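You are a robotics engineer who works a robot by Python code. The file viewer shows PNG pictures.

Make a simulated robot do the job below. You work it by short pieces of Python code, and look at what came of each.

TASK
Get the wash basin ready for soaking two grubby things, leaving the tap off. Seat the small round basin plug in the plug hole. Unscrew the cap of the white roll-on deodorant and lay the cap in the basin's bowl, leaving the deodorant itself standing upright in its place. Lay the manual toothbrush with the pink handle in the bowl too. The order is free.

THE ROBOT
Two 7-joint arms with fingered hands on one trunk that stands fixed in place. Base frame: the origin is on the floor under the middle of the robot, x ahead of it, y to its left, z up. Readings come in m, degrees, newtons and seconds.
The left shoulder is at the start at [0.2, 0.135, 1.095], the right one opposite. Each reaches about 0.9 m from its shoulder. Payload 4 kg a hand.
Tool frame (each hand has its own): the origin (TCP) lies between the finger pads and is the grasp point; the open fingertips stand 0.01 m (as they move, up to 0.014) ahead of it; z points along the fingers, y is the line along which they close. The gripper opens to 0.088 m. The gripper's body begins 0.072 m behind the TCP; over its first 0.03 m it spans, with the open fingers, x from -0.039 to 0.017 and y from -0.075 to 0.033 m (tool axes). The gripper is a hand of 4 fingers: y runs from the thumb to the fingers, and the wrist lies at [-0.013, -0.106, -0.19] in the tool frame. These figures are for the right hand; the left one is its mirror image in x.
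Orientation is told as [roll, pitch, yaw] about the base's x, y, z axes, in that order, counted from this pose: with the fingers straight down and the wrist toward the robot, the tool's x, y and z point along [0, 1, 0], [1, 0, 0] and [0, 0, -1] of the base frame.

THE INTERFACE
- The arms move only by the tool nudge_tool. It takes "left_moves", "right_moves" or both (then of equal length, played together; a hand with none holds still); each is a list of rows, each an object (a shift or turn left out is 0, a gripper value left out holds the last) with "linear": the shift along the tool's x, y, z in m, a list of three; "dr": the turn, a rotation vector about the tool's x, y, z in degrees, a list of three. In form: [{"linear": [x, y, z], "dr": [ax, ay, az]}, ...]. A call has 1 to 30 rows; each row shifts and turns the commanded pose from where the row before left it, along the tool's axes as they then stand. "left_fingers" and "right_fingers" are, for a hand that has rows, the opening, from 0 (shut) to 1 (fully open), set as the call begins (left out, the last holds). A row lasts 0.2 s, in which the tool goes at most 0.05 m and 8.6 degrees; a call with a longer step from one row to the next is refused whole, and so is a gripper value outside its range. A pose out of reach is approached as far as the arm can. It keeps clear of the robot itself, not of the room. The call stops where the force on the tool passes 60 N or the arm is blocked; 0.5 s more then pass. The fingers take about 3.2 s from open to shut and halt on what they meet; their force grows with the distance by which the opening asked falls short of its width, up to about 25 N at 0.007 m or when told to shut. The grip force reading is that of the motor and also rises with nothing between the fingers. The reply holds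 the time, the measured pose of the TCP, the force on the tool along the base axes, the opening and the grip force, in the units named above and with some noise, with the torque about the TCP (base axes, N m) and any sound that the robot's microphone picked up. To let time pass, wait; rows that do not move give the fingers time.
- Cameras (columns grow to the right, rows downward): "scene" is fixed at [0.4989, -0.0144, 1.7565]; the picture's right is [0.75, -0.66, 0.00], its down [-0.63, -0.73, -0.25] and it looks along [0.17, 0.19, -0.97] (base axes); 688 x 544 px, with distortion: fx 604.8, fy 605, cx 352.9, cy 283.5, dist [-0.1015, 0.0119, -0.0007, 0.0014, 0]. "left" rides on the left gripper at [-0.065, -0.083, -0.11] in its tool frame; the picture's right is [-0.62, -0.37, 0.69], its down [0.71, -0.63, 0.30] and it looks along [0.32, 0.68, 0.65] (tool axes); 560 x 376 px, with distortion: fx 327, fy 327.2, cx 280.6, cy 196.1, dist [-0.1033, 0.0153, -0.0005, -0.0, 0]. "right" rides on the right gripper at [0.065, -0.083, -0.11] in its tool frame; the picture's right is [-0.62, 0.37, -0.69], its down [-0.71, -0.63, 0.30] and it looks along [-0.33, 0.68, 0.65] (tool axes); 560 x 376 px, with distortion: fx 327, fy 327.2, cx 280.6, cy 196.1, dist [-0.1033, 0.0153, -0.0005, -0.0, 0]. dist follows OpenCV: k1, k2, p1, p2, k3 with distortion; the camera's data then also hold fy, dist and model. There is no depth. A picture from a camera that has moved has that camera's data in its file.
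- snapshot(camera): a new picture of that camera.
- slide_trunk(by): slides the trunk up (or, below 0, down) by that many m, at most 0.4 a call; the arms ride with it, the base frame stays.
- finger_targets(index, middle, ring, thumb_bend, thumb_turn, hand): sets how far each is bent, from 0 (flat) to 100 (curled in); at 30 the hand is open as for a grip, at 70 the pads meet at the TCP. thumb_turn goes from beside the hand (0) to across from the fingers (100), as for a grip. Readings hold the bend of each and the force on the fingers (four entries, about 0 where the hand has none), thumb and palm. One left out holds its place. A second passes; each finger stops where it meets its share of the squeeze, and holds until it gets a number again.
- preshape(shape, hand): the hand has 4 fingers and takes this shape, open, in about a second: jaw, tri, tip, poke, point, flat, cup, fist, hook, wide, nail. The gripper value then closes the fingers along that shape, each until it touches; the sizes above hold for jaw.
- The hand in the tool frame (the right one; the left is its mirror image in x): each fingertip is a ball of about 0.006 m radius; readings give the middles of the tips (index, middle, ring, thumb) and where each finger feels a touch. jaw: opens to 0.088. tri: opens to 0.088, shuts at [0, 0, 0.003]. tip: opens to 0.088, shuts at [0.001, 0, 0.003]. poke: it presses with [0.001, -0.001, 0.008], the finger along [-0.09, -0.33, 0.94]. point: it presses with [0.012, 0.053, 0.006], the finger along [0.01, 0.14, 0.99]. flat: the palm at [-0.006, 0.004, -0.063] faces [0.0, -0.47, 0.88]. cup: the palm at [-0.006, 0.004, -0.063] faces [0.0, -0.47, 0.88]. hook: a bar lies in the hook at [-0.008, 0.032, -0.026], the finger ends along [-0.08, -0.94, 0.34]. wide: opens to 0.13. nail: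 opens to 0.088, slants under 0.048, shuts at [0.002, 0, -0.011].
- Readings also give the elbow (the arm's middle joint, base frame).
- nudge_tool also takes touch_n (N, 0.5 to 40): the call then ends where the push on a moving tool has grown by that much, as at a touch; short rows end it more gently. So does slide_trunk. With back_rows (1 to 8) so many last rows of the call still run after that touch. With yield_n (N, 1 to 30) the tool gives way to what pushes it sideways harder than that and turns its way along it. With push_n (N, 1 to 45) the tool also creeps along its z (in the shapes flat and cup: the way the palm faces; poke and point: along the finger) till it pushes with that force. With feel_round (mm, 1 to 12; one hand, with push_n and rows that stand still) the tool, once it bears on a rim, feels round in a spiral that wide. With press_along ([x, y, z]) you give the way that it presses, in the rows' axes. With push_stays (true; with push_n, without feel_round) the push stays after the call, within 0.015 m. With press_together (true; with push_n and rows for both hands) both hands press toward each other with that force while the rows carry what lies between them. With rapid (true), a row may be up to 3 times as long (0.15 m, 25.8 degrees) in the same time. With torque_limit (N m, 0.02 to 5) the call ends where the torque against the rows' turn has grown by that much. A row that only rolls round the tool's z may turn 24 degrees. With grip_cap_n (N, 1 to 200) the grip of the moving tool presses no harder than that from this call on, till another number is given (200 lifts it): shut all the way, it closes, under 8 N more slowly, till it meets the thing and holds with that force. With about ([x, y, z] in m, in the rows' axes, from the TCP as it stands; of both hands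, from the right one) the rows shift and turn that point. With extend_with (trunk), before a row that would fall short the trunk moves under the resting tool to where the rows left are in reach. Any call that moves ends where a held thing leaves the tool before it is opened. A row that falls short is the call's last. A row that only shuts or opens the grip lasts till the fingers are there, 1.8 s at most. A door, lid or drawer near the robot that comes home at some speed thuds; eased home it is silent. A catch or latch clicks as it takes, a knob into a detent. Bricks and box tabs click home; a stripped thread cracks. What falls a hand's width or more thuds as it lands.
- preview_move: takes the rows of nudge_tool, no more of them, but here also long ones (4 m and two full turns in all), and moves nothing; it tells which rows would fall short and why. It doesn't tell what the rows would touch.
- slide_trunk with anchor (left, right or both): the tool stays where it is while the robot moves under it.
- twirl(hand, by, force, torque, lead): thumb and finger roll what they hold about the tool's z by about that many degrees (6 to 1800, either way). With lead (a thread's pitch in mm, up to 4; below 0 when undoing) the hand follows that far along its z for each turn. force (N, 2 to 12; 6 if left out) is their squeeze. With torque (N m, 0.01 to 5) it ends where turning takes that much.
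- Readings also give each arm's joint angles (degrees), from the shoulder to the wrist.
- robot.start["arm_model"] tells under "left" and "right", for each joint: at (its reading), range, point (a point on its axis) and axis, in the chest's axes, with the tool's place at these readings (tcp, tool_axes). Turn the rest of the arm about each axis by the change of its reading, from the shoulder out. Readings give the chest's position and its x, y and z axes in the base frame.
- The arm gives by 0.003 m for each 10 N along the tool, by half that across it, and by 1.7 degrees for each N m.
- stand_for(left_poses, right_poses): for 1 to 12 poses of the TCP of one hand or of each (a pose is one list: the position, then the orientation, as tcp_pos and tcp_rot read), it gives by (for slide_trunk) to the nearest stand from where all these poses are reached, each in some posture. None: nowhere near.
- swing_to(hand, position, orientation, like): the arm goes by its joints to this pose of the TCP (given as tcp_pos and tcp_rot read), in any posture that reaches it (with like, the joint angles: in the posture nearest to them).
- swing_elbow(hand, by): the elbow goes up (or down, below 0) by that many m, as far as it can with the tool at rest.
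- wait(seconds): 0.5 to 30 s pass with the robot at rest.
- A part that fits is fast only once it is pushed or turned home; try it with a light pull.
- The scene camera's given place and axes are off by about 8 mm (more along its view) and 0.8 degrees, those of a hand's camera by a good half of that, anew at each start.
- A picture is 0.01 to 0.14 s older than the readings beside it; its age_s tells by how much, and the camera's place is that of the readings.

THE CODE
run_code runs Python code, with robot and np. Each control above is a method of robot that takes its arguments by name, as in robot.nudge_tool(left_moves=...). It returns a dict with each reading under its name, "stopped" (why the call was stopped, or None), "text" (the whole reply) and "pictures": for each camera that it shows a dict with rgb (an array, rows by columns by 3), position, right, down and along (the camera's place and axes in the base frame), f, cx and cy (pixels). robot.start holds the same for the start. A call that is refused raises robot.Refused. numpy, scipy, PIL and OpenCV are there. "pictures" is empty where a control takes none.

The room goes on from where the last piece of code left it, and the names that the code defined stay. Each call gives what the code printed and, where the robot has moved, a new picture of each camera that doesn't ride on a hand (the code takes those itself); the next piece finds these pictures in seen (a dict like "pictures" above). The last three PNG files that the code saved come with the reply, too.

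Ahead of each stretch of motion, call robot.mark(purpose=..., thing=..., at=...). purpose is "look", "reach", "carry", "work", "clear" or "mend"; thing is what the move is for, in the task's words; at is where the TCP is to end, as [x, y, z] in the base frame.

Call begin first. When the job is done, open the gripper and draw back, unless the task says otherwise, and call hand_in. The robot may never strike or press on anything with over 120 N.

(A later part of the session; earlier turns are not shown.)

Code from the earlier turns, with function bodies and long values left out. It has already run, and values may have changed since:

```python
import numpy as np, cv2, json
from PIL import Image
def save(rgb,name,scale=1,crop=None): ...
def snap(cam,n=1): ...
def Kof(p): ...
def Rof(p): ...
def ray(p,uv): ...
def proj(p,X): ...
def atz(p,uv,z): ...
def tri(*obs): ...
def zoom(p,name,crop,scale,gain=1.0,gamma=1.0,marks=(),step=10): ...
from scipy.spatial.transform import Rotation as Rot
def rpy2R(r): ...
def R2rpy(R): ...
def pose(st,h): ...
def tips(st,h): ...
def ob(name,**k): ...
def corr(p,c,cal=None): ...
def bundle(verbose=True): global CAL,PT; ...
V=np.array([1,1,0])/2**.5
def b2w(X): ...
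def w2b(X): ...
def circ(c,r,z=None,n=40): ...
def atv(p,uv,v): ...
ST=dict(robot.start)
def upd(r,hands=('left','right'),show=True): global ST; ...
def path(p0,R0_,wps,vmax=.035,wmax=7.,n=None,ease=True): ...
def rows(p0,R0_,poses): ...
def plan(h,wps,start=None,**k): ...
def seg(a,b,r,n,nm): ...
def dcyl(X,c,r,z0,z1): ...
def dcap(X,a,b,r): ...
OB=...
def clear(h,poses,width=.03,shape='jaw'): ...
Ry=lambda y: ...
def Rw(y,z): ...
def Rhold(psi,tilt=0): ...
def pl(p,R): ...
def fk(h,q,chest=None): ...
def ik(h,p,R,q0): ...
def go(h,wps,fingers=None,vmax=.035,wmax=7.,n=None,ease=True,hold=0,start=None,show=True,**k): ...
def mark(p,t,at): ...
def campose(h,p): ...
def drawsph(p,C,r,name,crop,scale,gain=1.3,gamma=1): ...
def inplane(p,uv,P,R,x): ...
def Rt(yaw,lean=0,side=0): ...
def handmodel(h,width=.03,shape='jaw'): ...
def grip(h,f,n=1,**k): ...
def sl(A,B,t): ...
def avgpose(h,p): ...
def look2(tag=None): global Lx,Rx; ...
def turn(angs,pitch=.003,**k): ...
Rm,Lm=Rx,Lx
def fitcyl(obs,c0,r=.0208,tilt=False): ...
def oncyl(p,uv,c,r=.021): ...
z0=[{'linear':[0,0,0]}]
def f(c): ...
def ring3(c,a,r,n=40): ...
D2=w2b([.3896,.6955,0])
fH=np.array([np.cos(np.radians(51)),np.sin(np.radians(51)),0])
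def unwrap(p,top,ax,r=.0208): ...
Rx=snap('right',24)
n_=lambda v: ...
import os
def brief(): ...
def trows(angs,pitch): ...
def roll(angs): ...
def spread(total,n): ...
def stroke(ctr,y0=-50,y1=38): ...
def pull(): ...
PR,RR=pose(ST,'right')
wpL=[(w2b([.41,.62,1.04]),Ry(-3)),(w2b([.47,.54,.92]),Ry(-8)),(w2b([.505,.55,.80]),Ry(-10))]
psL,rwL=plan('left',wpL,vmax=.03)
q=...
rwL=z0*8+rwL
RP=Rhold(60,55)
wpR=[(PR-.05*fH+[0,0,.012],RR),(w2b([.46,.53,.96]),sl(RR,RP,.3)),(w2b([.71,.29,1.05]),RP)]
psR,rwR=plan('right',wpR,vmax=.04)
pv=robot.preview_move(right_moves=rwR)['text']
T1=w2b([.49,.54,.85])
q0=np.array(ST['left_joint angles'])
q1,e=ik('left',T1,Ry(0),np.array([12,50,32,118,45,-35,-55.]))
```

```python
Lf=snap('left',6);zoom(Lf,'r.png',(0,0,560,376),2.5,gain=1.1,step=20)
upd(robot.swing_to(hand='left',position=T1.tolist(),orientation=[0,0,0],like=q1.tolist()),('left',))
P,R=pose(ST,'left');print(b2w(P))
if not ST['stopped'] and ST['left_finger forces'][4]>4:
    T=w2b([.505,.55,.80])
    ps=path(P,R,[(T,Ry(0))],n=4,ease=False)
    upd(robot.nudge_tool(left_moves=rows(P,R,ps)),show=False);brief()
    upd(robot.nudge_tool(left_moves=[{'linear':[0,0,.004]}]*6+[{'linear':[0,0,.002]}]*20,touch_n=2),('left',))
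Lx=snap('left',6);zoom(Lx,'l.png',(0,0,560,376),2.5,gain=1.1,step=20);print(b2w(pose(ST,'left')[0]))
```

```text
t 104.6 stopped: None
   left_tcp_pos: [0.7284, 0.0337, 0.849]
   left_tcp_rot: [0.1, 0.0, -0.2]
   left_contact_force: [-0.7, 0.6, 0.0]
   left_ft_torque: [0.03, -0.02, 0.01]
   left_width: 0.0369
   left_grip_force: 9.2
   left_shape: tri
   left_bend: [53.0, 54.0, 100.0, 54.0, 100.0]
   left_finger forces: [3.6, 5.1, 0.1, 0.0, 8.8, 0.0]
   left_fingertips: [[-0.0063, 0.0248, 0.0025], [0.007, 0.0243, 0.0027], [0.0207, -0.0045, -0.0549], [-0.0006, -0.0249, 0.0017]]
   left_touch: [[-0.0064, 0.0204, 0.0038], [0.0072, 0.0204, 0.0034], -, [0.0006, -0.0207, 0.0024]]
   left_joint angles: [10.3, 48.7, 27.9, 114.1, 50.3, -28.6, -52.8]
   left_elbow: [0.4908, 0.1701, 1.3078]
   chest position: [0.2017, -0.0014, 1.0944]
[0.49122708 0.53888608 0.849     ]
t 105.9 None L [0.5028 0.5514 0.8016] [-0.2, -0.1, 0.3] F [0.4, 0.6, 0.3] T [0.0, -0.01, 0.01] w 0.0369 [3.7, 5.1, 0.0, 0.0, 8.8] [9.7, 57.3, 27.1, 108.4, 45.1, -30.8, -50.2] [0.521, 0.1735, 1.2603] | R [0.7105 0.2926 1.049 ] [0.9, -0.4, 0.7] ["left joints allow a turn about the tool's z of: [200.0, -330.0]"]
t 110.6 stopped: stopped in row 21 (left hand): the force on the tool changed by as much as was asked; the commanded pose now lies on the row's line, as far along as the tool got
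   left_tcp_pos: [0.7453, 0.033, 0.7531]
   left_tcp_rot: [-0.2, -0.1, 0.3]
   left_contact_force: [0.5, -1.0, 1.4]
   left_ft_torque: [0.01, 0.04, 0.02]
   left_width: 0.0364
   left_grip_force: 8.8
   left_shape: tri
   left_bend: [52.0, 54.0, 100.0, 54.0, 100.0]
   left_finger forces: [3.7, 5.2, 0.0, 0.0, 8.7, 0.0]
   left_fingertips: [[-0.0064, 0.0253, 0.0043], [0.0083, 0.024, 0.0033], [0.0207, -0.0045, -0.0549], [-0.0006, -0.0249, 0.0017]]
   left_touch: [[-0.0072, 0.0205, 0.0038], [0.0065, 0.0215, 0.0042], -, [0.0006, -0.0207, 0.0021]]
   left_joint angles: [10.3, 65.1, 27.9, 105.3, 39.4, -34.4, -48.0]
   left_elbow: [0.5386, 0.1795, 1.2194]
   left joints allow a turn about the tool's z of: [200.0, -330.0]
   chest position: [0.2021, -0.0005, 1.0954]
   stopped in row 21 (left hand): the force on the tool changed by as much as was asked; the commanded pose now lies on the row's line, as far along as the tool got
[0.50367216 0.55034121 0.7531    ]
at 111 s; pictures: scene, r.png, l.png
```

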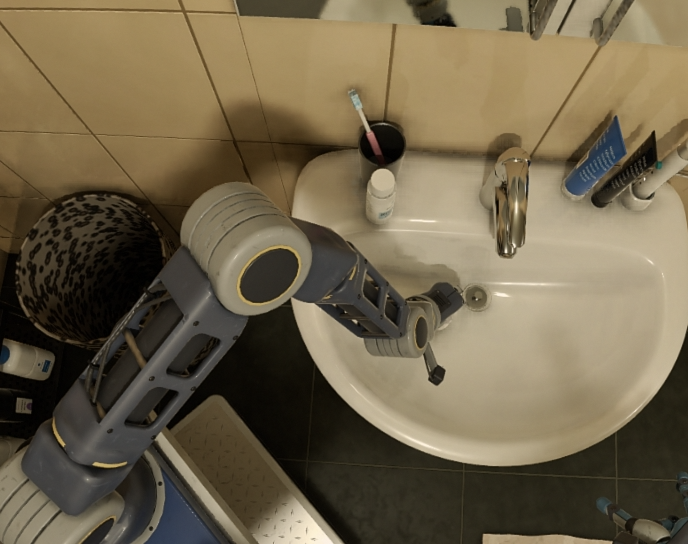

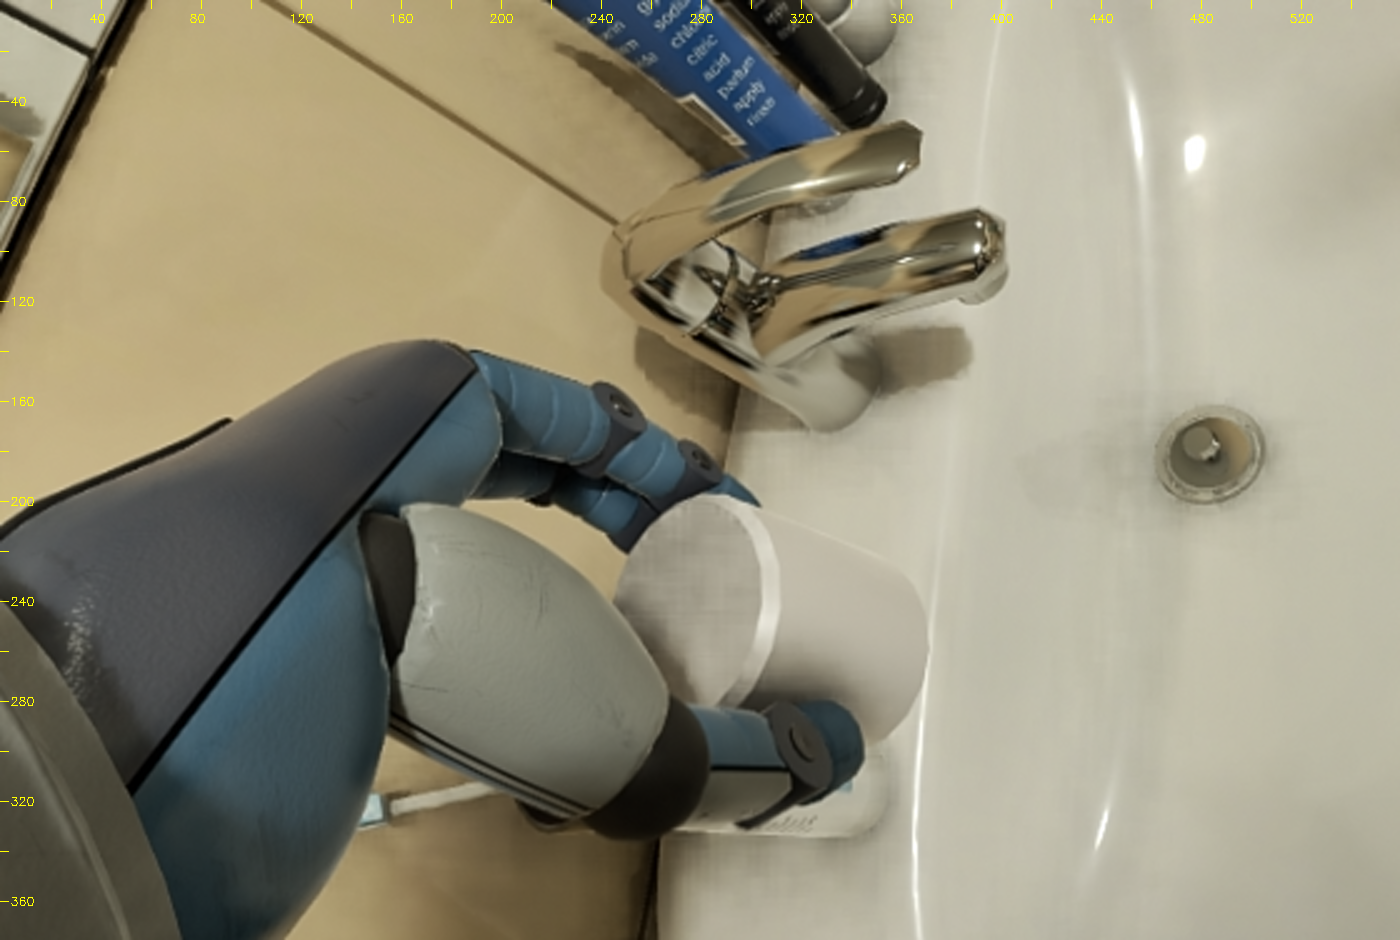

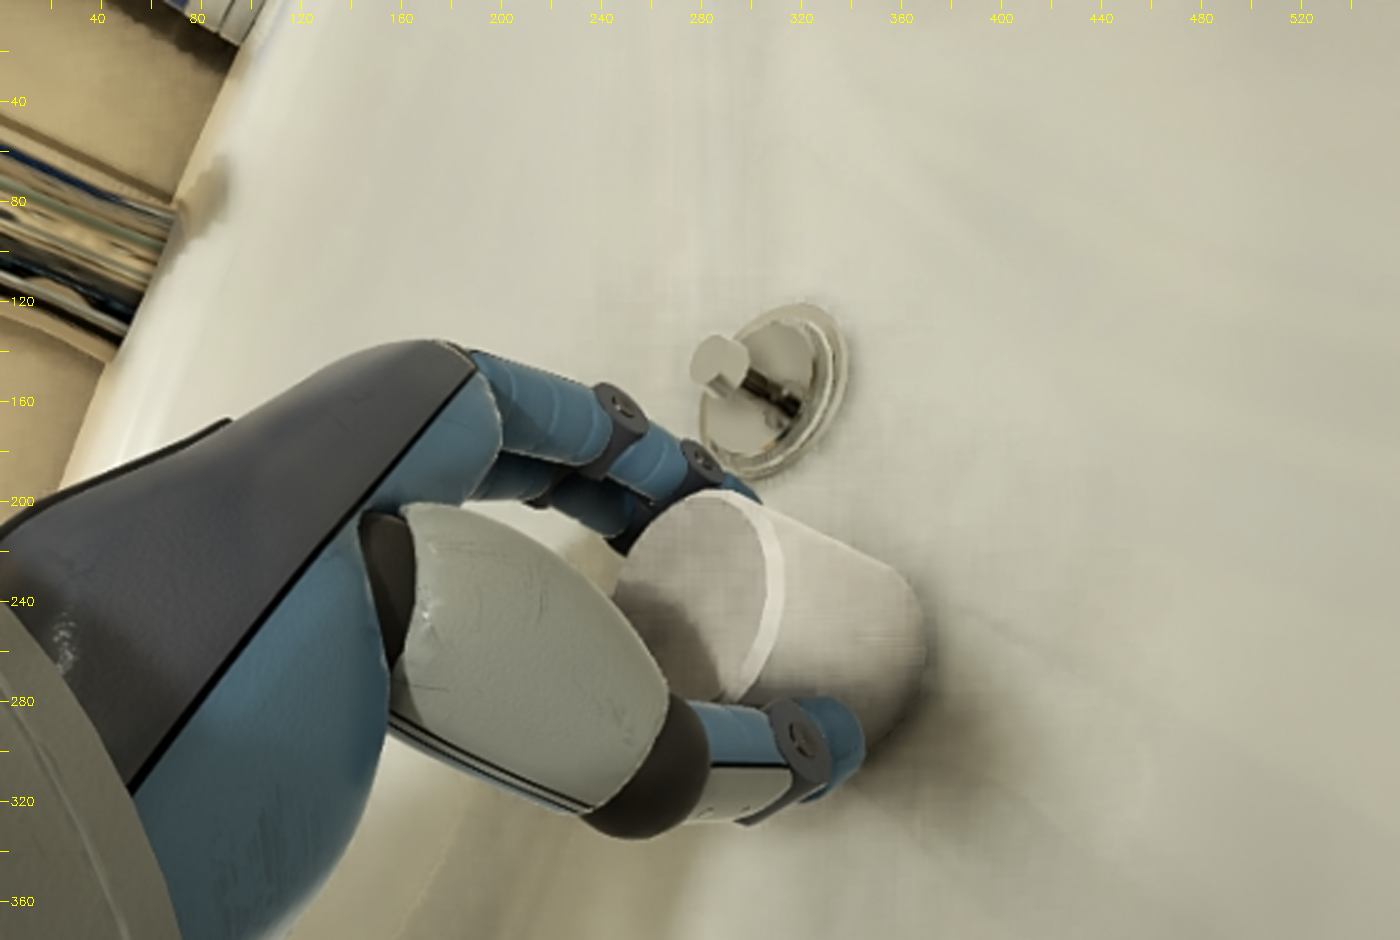

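```python
P,R=pose(ST,'left')
mark('clear','cap of the roll-on deodorant',P+[0,0,.04])
upd(robot.nudge_tool(left_moves=z0,left_fingers=.72),show=False);brief()
Lx=snap('left',4);Sx=snap('scene',8)
zoom(Lx,'l.png',(140,80,480,376),2.5,gain=1.1,step=20)
zoom(Sx,'s.png',(330,75,430,235),7,marks=proj(corr(Sx,'scene'),[PT[n] for n in('pinktop','headbase','headend')]))
zoom(Rm,'a.png',(0,120,160,260),5,gain=5,gamma=.8,marks=proj(corr(Rm,'right'),[PT[n] for n in('pinktop','headbase')]))
zoom(Lf,'b.png',(110,236,270,376),5,gain=1.2,marks=proj(corr(Lf,'left'),[PT[n] for n in('pinktop','headbase')]))
Image.fromarray(np.hstack([np.array(Image.open('a.png')),np.array(Image.open('b.png'))])).save('r.png');os.remove('a.png');os.remove('b.png')
```

```text
t 113.0 None L [0.5031 0.5494 0.7522] [-0.2, -0.1, 0.3] F [0.0, -0.4, -0.7] T [0.01, -0.02, -0.04] w 0.0631 [0.0, 0.1, 0.0, 0.0, 0.1] [10.4, 65.1, 27.9, 105.5, 39.2, -34.6, -47.8] [0.5399, 0.1807, 1.2175] | R [0.7106 0.2925 1.049 ] [0.4, -0.1, -0.1] ["left joints allow a turn about the tool's z of: [200.0, -330.0]"]
at 115 s; pictures: scene, l.png, s.png, r.png
```

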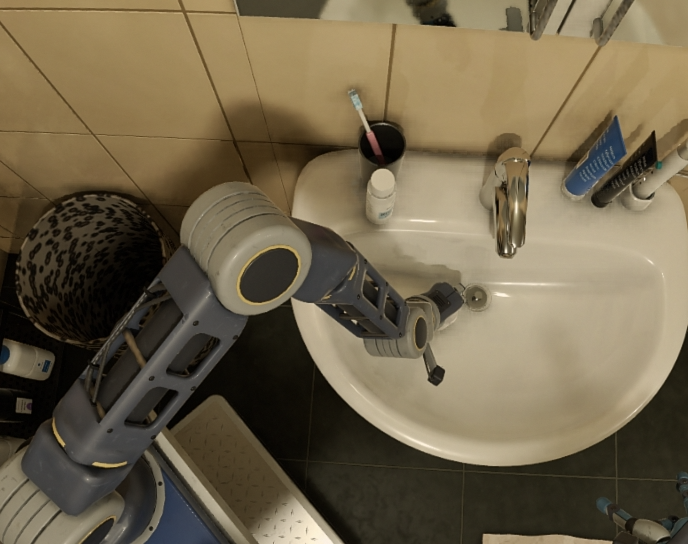

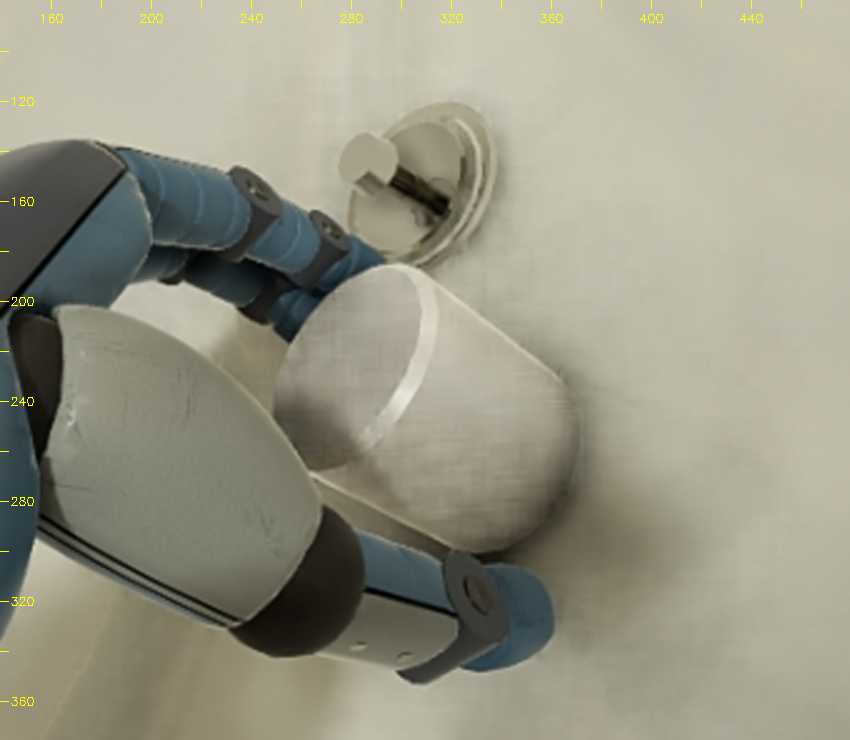

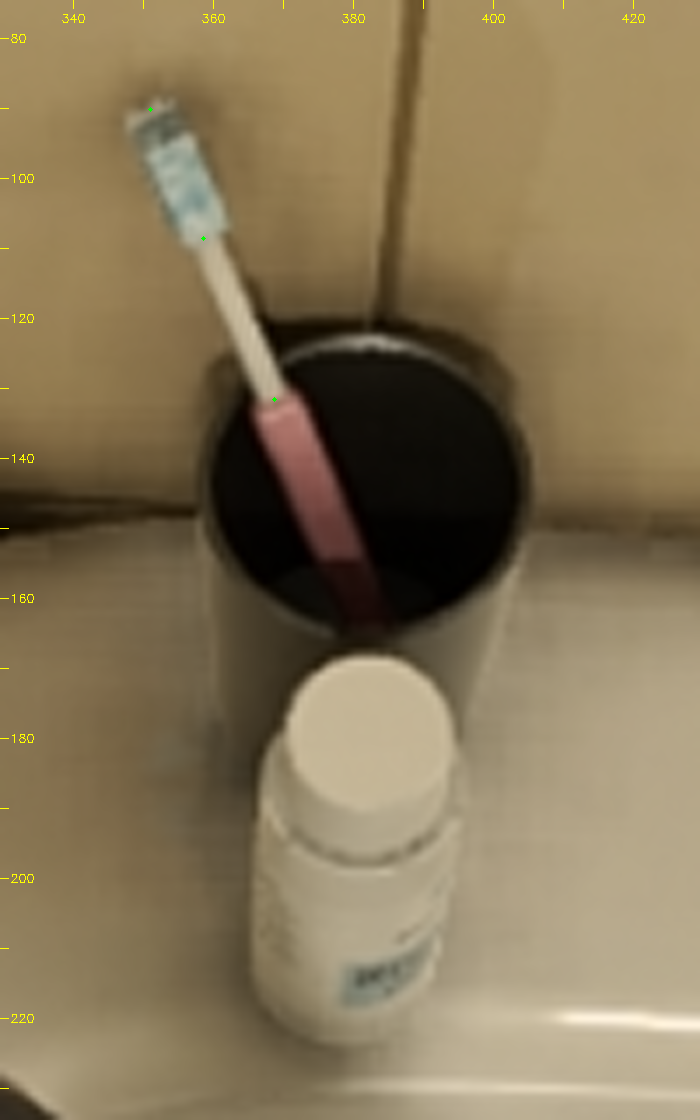

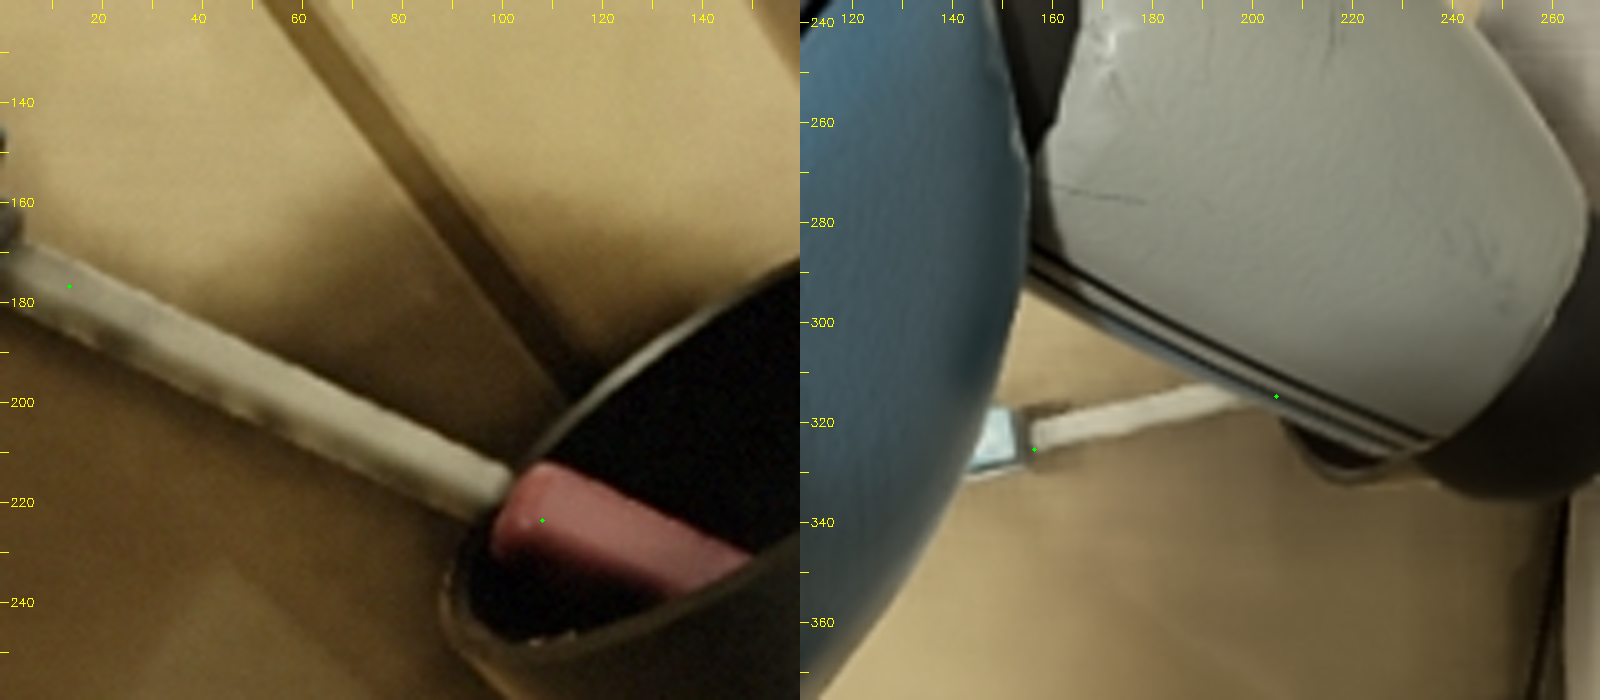

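```python
Sc2=corr(Sx,'scene');dp=b2w(atz(Sc2,(382.4,179.2),.982));print('deo',dp)
OB['deo']=lambda X:np.minimum(dcyl(X,(.389,.692),.0215,.85,.956),dcyl(X,(.389,.692),.017,.85,.983))
OB['wall']=lambda X:.8025-X[:,1]
B0=np.array([.3652,.779,.951]);dB=n_(np.array([-.028,.023,.0715]))
def Rbrush(off,yawb):
    y=n_(np.cross(dB,[0,1,0]));y*=-np.sign(y[0]);zp=np.cross(-dB,y)
    Q=Rot.from_rotvec(-dB*np.radians(yawb));y=Q.apply(y);zp=Q.apply(zp)
    z=np.cos(np.radians(off))*zp-np.sin(np.radians(off))*dB
    return Rw(y,z)
for off in (10,15,20,25):
  for yb in (-10,0,10,20):
    Rg=Rbrush(off,yb);G=w2b(B0+.023*dB)-.003*Rg[:,2]
    c=clear('left',[(G,Rg)],.026,'tri');print(off,yb,b2w(Rg[:,2]).round(2),{k:c[k][:2] for k in('wall','deo','cup')})
```

```text
deo [0.38840801 0.68990071 0.982     ]
10 -10 [ 0.    0.88 -0.48] {'wall': (0.006, 'thumb'), 'deo': (-0.003, 'palm'), 'cup': (-0.005, 'curl')}
10 0 [ 0.16  0.89 -0.42] {'wall': (0.008, 'fing'), 'deo': (0.001, 'palm'), 'cup': (-0.002, 'curl')}
10 10 [ 0.32  0.88 -0.35] {'wall': (0.005, 'fing'), 'deo': (0.01, 'palm'), 'cup': (-0.004, 'curl')}
10 20 [ 0.47  0.84 -0.28] {'wall': (0.002, 'fing'), 'deo': (0.023, 'palm'), 'cup': (-0.002, 'curl')}
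15 -10 [ 0.03  0.84 -0.55] {'wall': (0.006, 'thumb'), 'deo': (0.005, 'palm'), 'cup': (-0.001, 'curl')}
15 0 [ 0.19  0.85 -0.49] {'wall': (0.007, 'fing'), 'deo': (0.009, 'palm'), 'cup': (-0.0, 'curl')}
15 10 [ 0.35  0.84 -0.42] {'wall': (0.004, 'fing'), 'deo': (0.017, 'palm'), 'cup': (-0.0, 'curl')}
15 20 [ 0.49  0.8  -0.35] {'wall': (0.001, 'fing'), 'deo': (0.028, 'thumb'), 'cup': (0.001, 'curl')}
20 -10 [ 0.06  0.79 -0.61] {'wall': (0.006, 'thumb'), 'deo': (0.013, 'palm'), 'cup': (0.002, 'curl')}
20 0 [ 0.22  0.8  -0.56] {'wall': (0.007, 'fing'), 'deo': (0.017, 'palm'), 'cup': (0.003, 'curl')}
20 10 [ 0.37  0.79 -0.49] {'wall': (0.004, 'fing'), 'deo': (0.024, 'palm'), 'cup': (0.003, 'curl')}
20 20 [ 0.51  0.75 -0.42] {'wall': (0.001, 'fing'), 'deo': (0.032, 'thumb'), 'cup': (0.004, 'curl')}
25 -10 [ 0.09  0.73 -0.67] {'wall': (0.006, 'thumb'), 'deo': (0.02, 'palm'), 'cup': (0.005, 'curl')}
25 0 [ 0.24  0.75 -0.62] {'wall': (0.006, 'fing'), 'deo': (0.024, 'palm'), 'cup': (0.006, 'curl')}
25 10 [ 0.39  0.73 -0.56] {'wall': (0.003, 'fing'), 'deo': (0.031, 'palm'), 'cup': (0.006, 'curl')}
25 20 [ 0.53  0.69 -0.49] {'wall': (0.0, 'fing'), 'deo': (0.036, 'thumb'), 'cup': (0.007, 'curl')}
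at 115 s; pictures: none, as the robot has not moved
```

```python
Rg=Rbrush(20,3);G=w2b(B0+.025*dB)-.003*Rg[:,2];print(b2w(G),R2rpy(Rg))
P,R=pose(ST,'left')
wp=[(P+[0,0,.045],R),(w2b([.44,.56,.93]),sl(R,Rg,.25)),(w2b([.36,.65,1.02]),sl(R,Rg,.75)),(G-.042*Rg[:,2],Rg)]
ps,rw=plan('left',wp,vmax=.035,wmax=7.5);print(len(ps))
q=np.array(ST['left_joint angles'])
for i,p in enumerate(ps):
    c=clear('left',[p],.063,'tri');q,e=ik('left',*p,q);print(i,b2w(p[0]).round(3),{k:c[k][0] for k in c},q.round(0),fk('left',q)[2][3].round(2))
print(robot.preview_move(left_moves=rw+[{'linear':[0,0,.042]}])['text'])
```

```text
[0.35567686 0.78377094 0.97491341] [-54.47873063  22.21778358 131.895562  ]
24
0 [0.503 0.549 0.764] {'wall': 0.204, 'deo': 0.121, 'cup': 0.166, 'brush': 0.237, 'tap': 0.089, 'basin': 0.028} [ 10.  63.  28. 106.  41. -34. -48.] [0.54 0.18 1.23]
1 [0.503 0.549 0.787] {'wall': 0.204, 'deo': 0.12, 'cup': 0.165, 'brush': 0.233, 'tap': 0.076, 'basin': 0.049} [ 10.  60.  28. 108.  43. -32. -49.] [0.53 0.17 1.25]
2 [0.5   0.55  0.821] {'wall': 0.203, 'deo': 0.117, 'cup': 0.162, 'brush': 0.222, 'tap': 0.062, 'basin': 0.063} [ 10.  55.  28. 110.  47. -31. -50.] [0.51 0.17 1.28]
3 [0.489 0.551 0.852] {'wall': 0.199, 'deo': 0.105, 'cup': 0.153, 'brush': 0.208, 'tap': 0.058, 'basin': 0.067} [ 13.  50.  30. 115.  48. -34. -45.] [0.49 0.18 1.3 ]
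4 [0.476 0.553 0.877] {'wall': 0.195, 'deo': 0.093, 'cup': 0.144, 'brush': 0.196, 'tap': 0.063, 'basin': 0.072} [ 15.  47.  33. 119.  48. -38. -38.] [0.48 0.19 1.32]
5 [0.464 0.555 0.897] {'wall': 0.192, 'deo': 0.085, 'cup': 0.139, 'brush': 0.189, 'tap': 0.077, 'basin': 0.078} [ 18.  44.  35. 122.  49. -41. -31.] [0.47 0.2  1.33]
6 [0.451 0.557 0.915] {'wall': 0.189, 'deo': 0.078, 'cup': 0.127, 'brush': 0.179, 'tap': 0.09, 'basin': 0.087} [ 19.  41.  37. 125.  50. -45. -25.] [0.45 0.2  1.35]
7 [0.439 0.56  0.931] {'wall': 0.187, 'deo': 0.065, 'cup': 0.119, 'brush': 0.169, 'tap': 0.105, 'basin': 0.097} [ 21.  39.  38. 128.  51. -48. -18.] [0.44 0.2  1.36]
8 [0.428 0.565 0.946] {'wall': 0.183, 'deo': 0.059, 'cup': 0.113, 'brush': 0.161, 'tap': 0.121, 'basin': 0.106} [ 23.  37.  40. 130.  52. -51. -12.] [0.43 0.2  1.37]
9 [0.418 0.571 0.96 ] {'wall': 0.18, 'deo': 0.053, 'cup': 0.111, 'brush': 0.156, 'tap': 0.136, 'basin': 0.115} [ 24.  36.  41. 132.  54. -53.  -6.] [0.42 0.21 1.37]
10 [0.409 0.577 0.972] {'wall': 0.176, 'deo': 0.051, 'cup': 0.108, 'brush': 0.152, 'tap': 0.148, 'basin': 0.124} [ 25.  34.  42. 132.  56. -55.  -1.] [0.42 0.21 1.38]
11 [0.4   0.585 0.984] {'wall': 0.171, 'deo': 0.047, 'cup': 0.104, 'brush': 0.148, 'tap': 0.156, 'basin': 0.131} [ 25.  33.  42. 133.  59. -57.   4.] [0.41 0.21 1.38]
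12 [0.392 0.594 0.994] {'wall': 0.166, 'deo': 0.041, 'cup': 0.101, 'brush': 0.143, 'tap': 0.156, 'basin': 0.138} [ 26.  32.  43. 132.  62. -59.   9.] [0.41 0.21 1.39]
13 [0.384 0.603 1.002] {'wall': 0.158, 'deo': 0.04, 'cup': 0.099, 'brush': 0.136, 'tap': 0.157, 'basin': 0.144} [ 26.  32.  43. 132.  65. -61.  13.] [0.4  0.21 1.39]
14 [0.377 0.613 1.009] {'wall': 0.149, 'deo': 0.041, 'cup': 0.096, 'brush': 0.13, 'tap': 0.158, 'basin': 0.148} [ 27.  32.  43. 130.  69. -62.  16.] [0.4  0.21 1.39]
15 [0.371 0.625 1.015] {'wall': 0.14, 'deo': 0.044, 'cup': 0.094, 'brush': 0.123, 'tap': 0.161, 'basin': 0.151} [ 27.  32.  43. 128.  72. -64.  20.] [0.4  0.21 1.39]
16 [0.365 0.637 1.019] {'wall': 0.13, 'deo': 0.046, 'cup': 0.092, 'brush': 0.114, 'tap': 0.164, 'basin': 0.153} [ 27.  33.  43. 126.  76. -65.  22.] [0.4  0.21 1.39]
17 [0.36 0.65 1.02] {'wall': 0.12, 'deo': 0.049, 'cup': 0.087, 'brush': 0.105, 'tap': 0.168, 'basin': 0.152} [ 27.  34.  43. 123.  79. -66.  25.] [0.41 0.21 1.38]
18 [0.356 0.667 1.019] {'wall': 0.107, 'deo': 0.038, 'cup': 0.08, 'brush': 0.093, 'tap': 0.17, 'basin': 0.149} [ 27.  35.  43. 120.  82. -68.  28.] [0.42 0.22 1.37]
19 [0.352 0.686 1.016] {'wall': 0.091, 'deo': 0.031, 'cup': 0.07, 'brush': 0.079, 'tap': 0.169, 'basin': 0.144} [ 28.  38.  42. 116.  85. -69.  31.] [0.43 0.22 1.36]
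20 [0.349 0.706 1.011] {'wall': 0.074, 'deo': 0.029, 'cup': 0.059, 'brush': 0.064, 'tap': 0.165, 'basin': 0.137} [ 28.  40.  41. 111.  87. -70.  34.] [0.44 0.23 1.35]
21 [0.346 0.728 1.005] {'wall': 0.056, 'deo': 0.024, 'cup': 0.048, 'brush': 0.049, 'tap': 0.164, 'basin': 0.129} [ 28.  43.  40. 106.  88. -70.  36.] [0.45 0.24 1.34]
22 [0.345 0.743 1.   ] {'wall': 0.044, 'deo': 0.021, 'cup': 0.041, 'brush': 0.041, 'tap': 0.165, 'basin': 0.123} [ 27.  45.  40. 102.  90. -71.  38.] [0.46 0.24 1.33]
23 [0.345 0.75  0.998] {'wall': 0.038, 'deo': 0.022, 'cup': 0.038, 'brush': 0.038, 'tap': 0.166, 'basin': 0.119} [ 27.  47.  39. 100.  91. -71.  39.] [0.46 0.24 1.32]
every row is in reach
left fingertips at the last pose, as now bent (base frame): [[0.789, 0.335, 0.964], [0.786, 0.325, 0.953], [0.772, 0.268, 0.987], [0.833, 0.277, 0.988]]
at 117 s; pictures: scene
```

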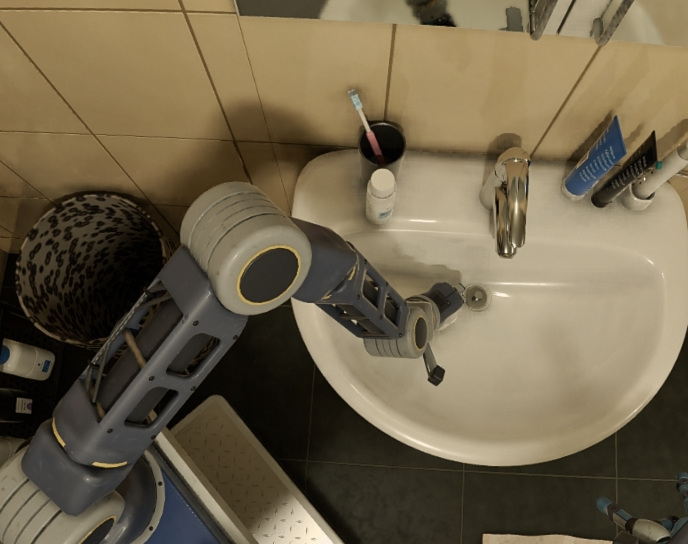

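```python
mark('clear','cap of the roll-on deodorant',P+[0,0,.04])
upd(robot.nudge_tool(left_moves=[{'linear':[0,0,-.015]},{'linear':[0,0,-.025]}]),show=False)
mark('reach','toothbrush with the pink handle',G)
P,R=pose(ST,'left')
wp=[(w2b([.44,.56,.935]),sl(R,Rg,.28)),(w2b([.36,.65,1.03]),sl(R,Rg,.75)),(G-.042*Rg[:,2],Rg)]
go('left',wp,vmax=.035,wmax=7.5,fingers=.3)
Lg=snap('left',8);Sg=snap('scene',6);P,R=avgpose('left',Lg);print(b2w(P),R2rpy(R))
BL=w2b(B0+np.outer(np.arange(-.02,.081,.005),dB))
zoom(Lg,'l.png',(0,0,560,376),2.5,gain=1.2,step=20,marks=proj(corr(Lg,'left'),np.vstack([BL,tips(ST,'left')])))
zoom(Sg,'s.png',(280,60,520,360),4,marks=proj(corr(Sg,'scene'),tips(ST,'left')))
```

```text
t 122.7 stopped: None
   left_tcp_pos: [0.7759, 0.2838, 0.9971]
   left_tcp_rot: [-54.6, 21.9, 131.8]
   left_contact_force: [0.0, -0.2, 0.0]
   left_ft_torque: [0.02, -0.01, -0.02]
   left_width: 0.0274
   left_grip_force: 0.1
   left_shape: tri
   left_bend: [58.0, 58.0, 95.0, 57.0, 100.0]
   left_finger forces: [0.0, 0.1, 0.1, 0.0, 0.0, 0.1]
   left_fingertips: [[-0.0073, 0.019, 0.0022], [0.0066, 0.0192, 0.0028], [0.0213, -0.006, -0.0457], [-0.0002, -0.0194, 0.0019]]
   left_joint angles: [27.5, 46.6, 40.1, 100.1, 90.4, -72.1, 38.5]
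   left_elbow: [0.4606, 0.2441, 1.3218]
   left joints allow a turn about the tool's z of: [360.0, -200.0]
   chest position: [0.2021, -0.0004, 1.0949]
uvz [0.348  0.7493 0.9971]
[0.34638978 0.74997973 0.9971771 ] [-54.60934063  21.85720044 131.70270644]
at 125 s; pictures: scene, l.png, s.png
```

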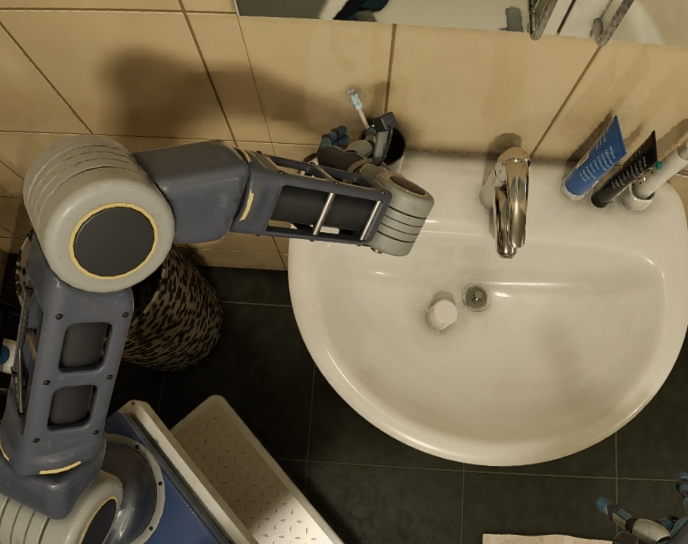

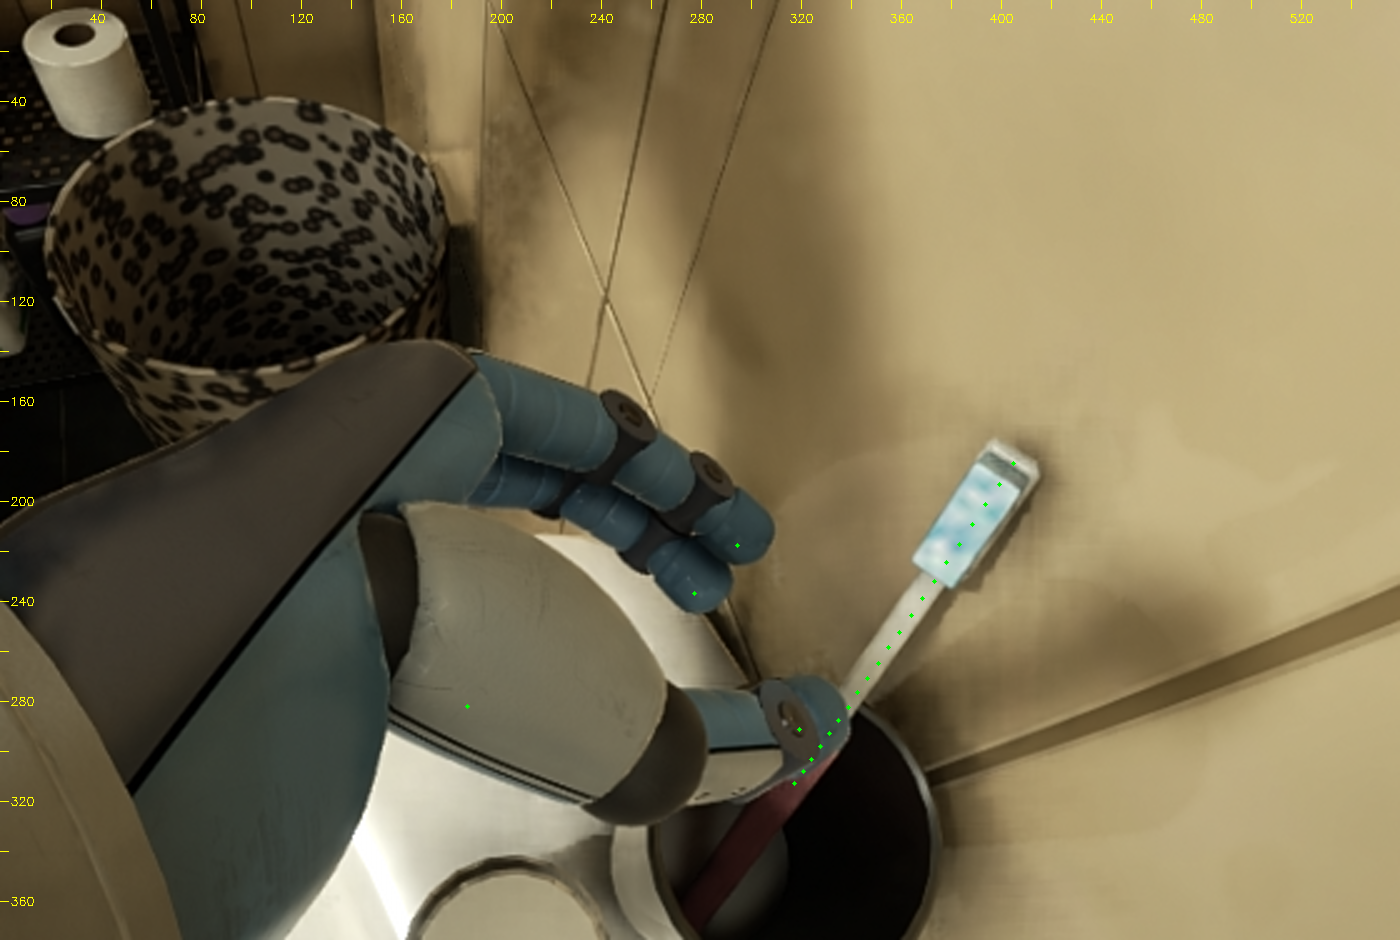

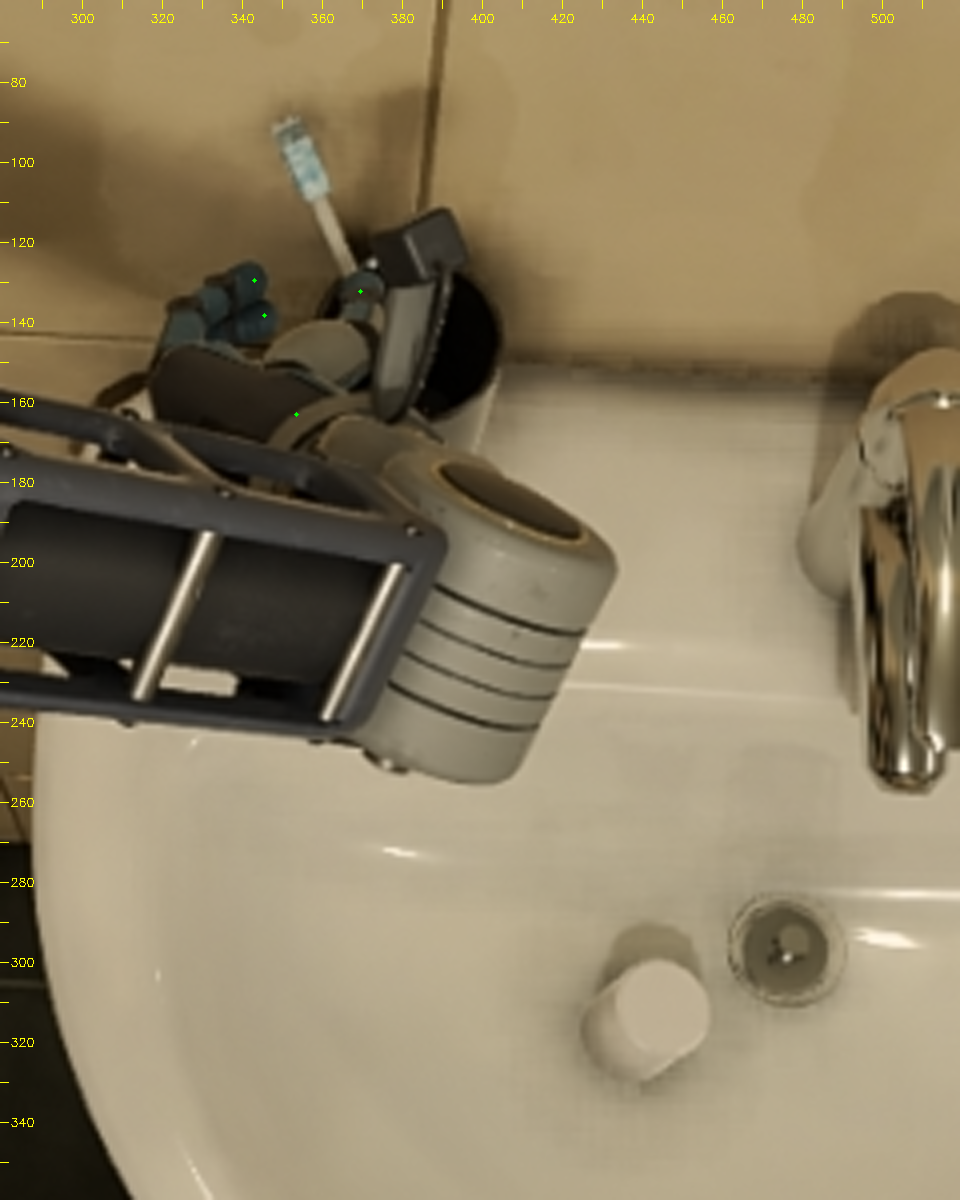

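```python
go('left',[(G,Rg)],start=(P,R),n=6,touch_n=3)
Lh=snap('left',8);Sh=snap('scene',6);P,R=avgpose('left',Lh);print(b2w(P),R2rpy(R),(R.T@(w2b(B0+.025*dB)-P)).round(4))
zoom(Lh,'l.png',(150,100,430,376),4,gain=1.2,step=20,marks=proj(corr(Lh,'left'),np.vstack([BL,tips(ST,'left')])))
zoom(Sh,'s.png',(310,70,420,170),8,marks=proj(corr(Sh,'scene'),tips(ST,'left')))
```

```text
t 129.1 stopped: None
   left_tcp_pos: [0.8052, 0.3023, 0.9772]
   left_tcp_rot: [-54.6, 22.4, 131.6]
   left_contact_force: [-0.2, 0.0, 0.6]
   left_ft_torque: [-0.02, -0.01, -0.03]
   left_width: 0.0274
   left_grip_force: 0.1
   left_shape: tri
   left_bend: [58.0, 58.0, 95.0, 57.0, 100.0]
   left_finger forces: [0.0, 0.0, 0.0, 0.0, 0.1, 0.0]
   left_fingertips: [[-0.0073, 0.019, 0.0022], [0.0066, 0.0192, 0.0028], [0.0213, -0.006, -0.0457], [-0.0002, -0.0194, 0.0019]]
   left_joint angles: [26.6, 51.7, 38.0, 92.9, 88.4, -70.4, 35.8]
   left_elbow: [0.4789, 0.2503, 1.296]
   left joints allow a turn about the tool's z of: [360.0, -310.0]
   chest position: [0.2022, -0.0004, 1.0949]
uvz [0.3556 0.7831 0.9772]
[0.35509203 0.78401737 0.9759901 ] [-54.64163232  22.321968   131.57010403] [ 0.0011 -0.0001  0.0035]
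at 131 s; pictures: scene, l.png, s.png
```

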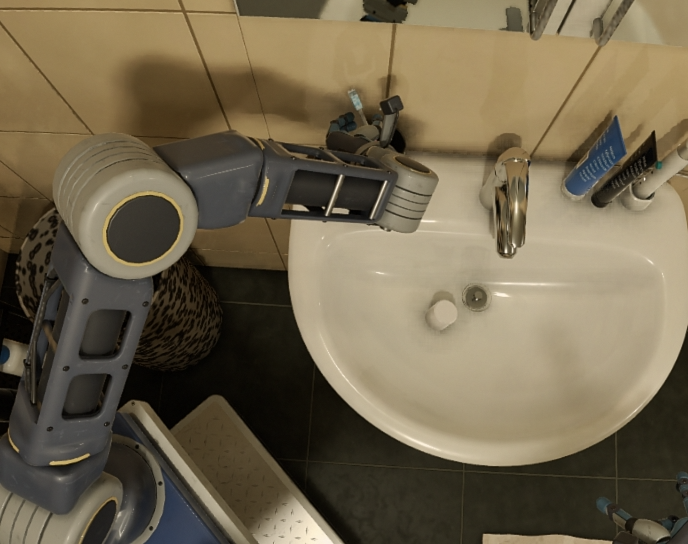

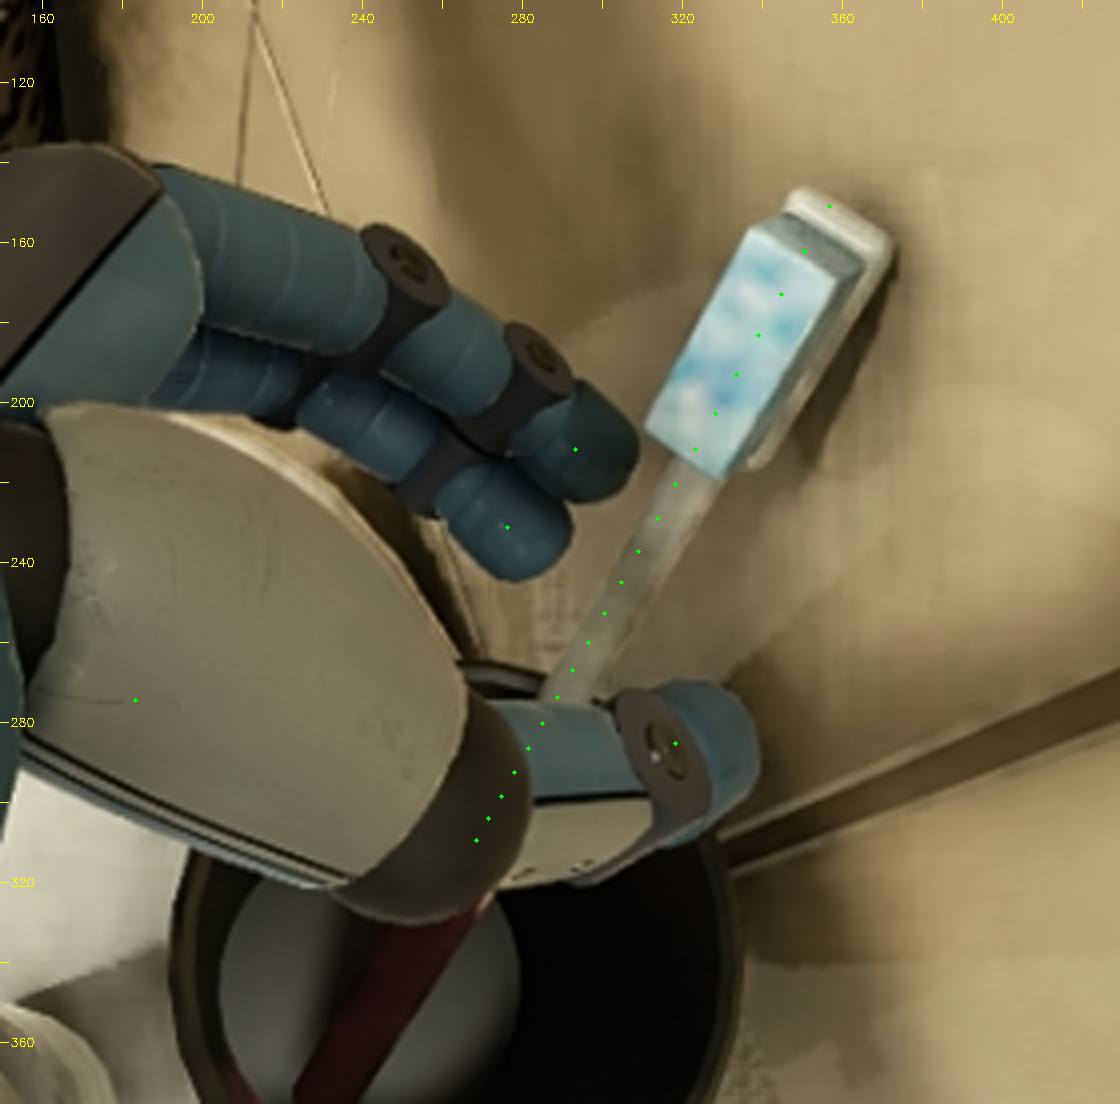

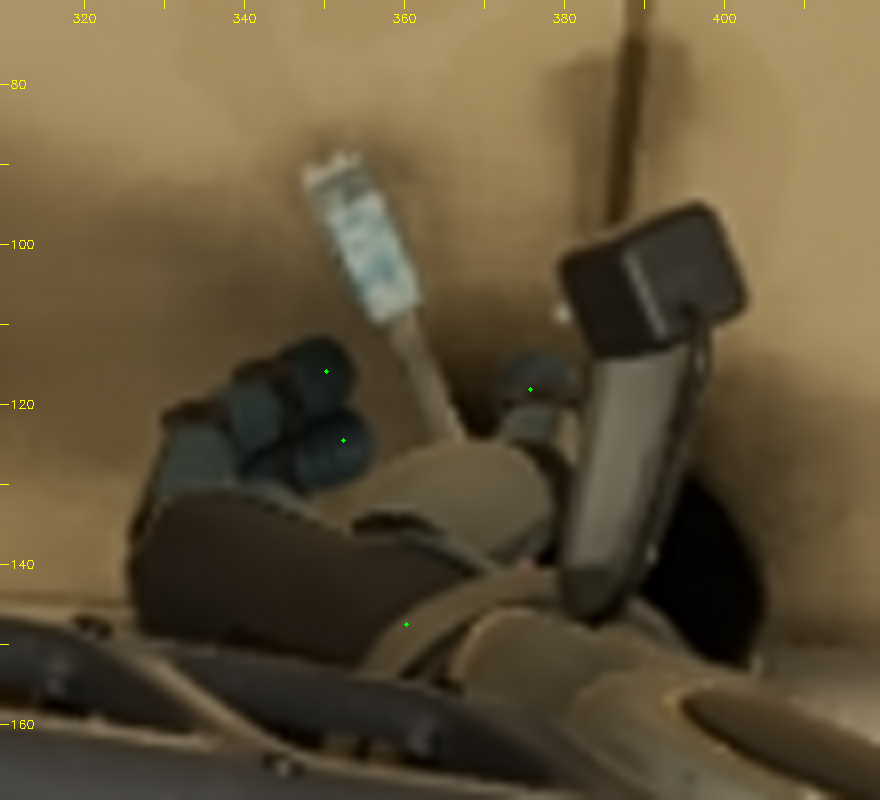

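```python
Pc,Rcc=campose('left',Lh);Lhc=corr(Lh,'left')
def iny(p,uv,P,R,y):
    o,d=ray(p,uv);o=R.T@(o-P);d=R.T@d;return (o+d*(y-o[1])/d[1]).round(4)
print([iny(Lhc,uv,Pc,Rcc,0) for uv in [(321,221),(306.5,246),(293,269)]])
upd(robot.nudge_tool(left_moves=[{'linear':[0,0,.0013]}]*2+z0*7,left_fingers=0,grip_cap_n=12),('left',))
Li=snap('left',8);Si=snap('scene',6);P,R=avgpose('left',Li);print(b2w(P))
zoom(Li,'l.png',(150,100,430,376),4,gain=1.2,step=20,marks=proj(corr(Li,'left'),BL))
zoom(Si,'s.png',(310,70,420,170),8)
```

```text
[array([-0.0177,  0.    , -0.0017]), array([-0.0029,  0.    ,  0.0034]), array([0.0124, 0.    , 0.0086])]
t 135.4 stopped: None
   left_tcp_pos: [0.8075, 0.3055, 0.9757]
   left_tcp_rot: [-54.6, 22.3, 131.7]
   left_contact_force: [-0.2, 1.3, 2.6]
   left_mean force: [-0.31, 0.39, 0.66]
   left_ft_torque: [0.04, 0.01, -0.03]
   left_width: 0.0026
   left_grip_force: 12.2
   left_shape: tri
   left_bend: [71.0, 71.0, 99.0, 66.0, 100.0]
   left_finger forces: [4.3, 6.6, 0.0, 0.0, 9.8, 0.0]
   left_fingertips: [[-0.0068, 0.0023, 0.0033], [0.0086, 0.0043, 0.0028], [0.0212, -0.0057, -0.0515], [-0.0008, -0.0094, 0.0022]]
   left_touch: [[-0.006, 0.001, -0.0018], [0.0087, 0.0006, 0.0038], -, [0.0001, -0.0042, 0.0013]]
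   left_joint angles: [26.6, 52.0, 37.8, 92.4, 88.4, -70.4, 35.6]
   left_elbow: [0.4816, 0.2483, 1.294]
   left joints allow a turn about the tool's z of: [360.0, -310.0]
   chest position: [0.202, -0.0003, 1.0949]
[0.35434715 0.78673434 0.97518238]
at 137 s; pictures: scene, l.png, s.png
```

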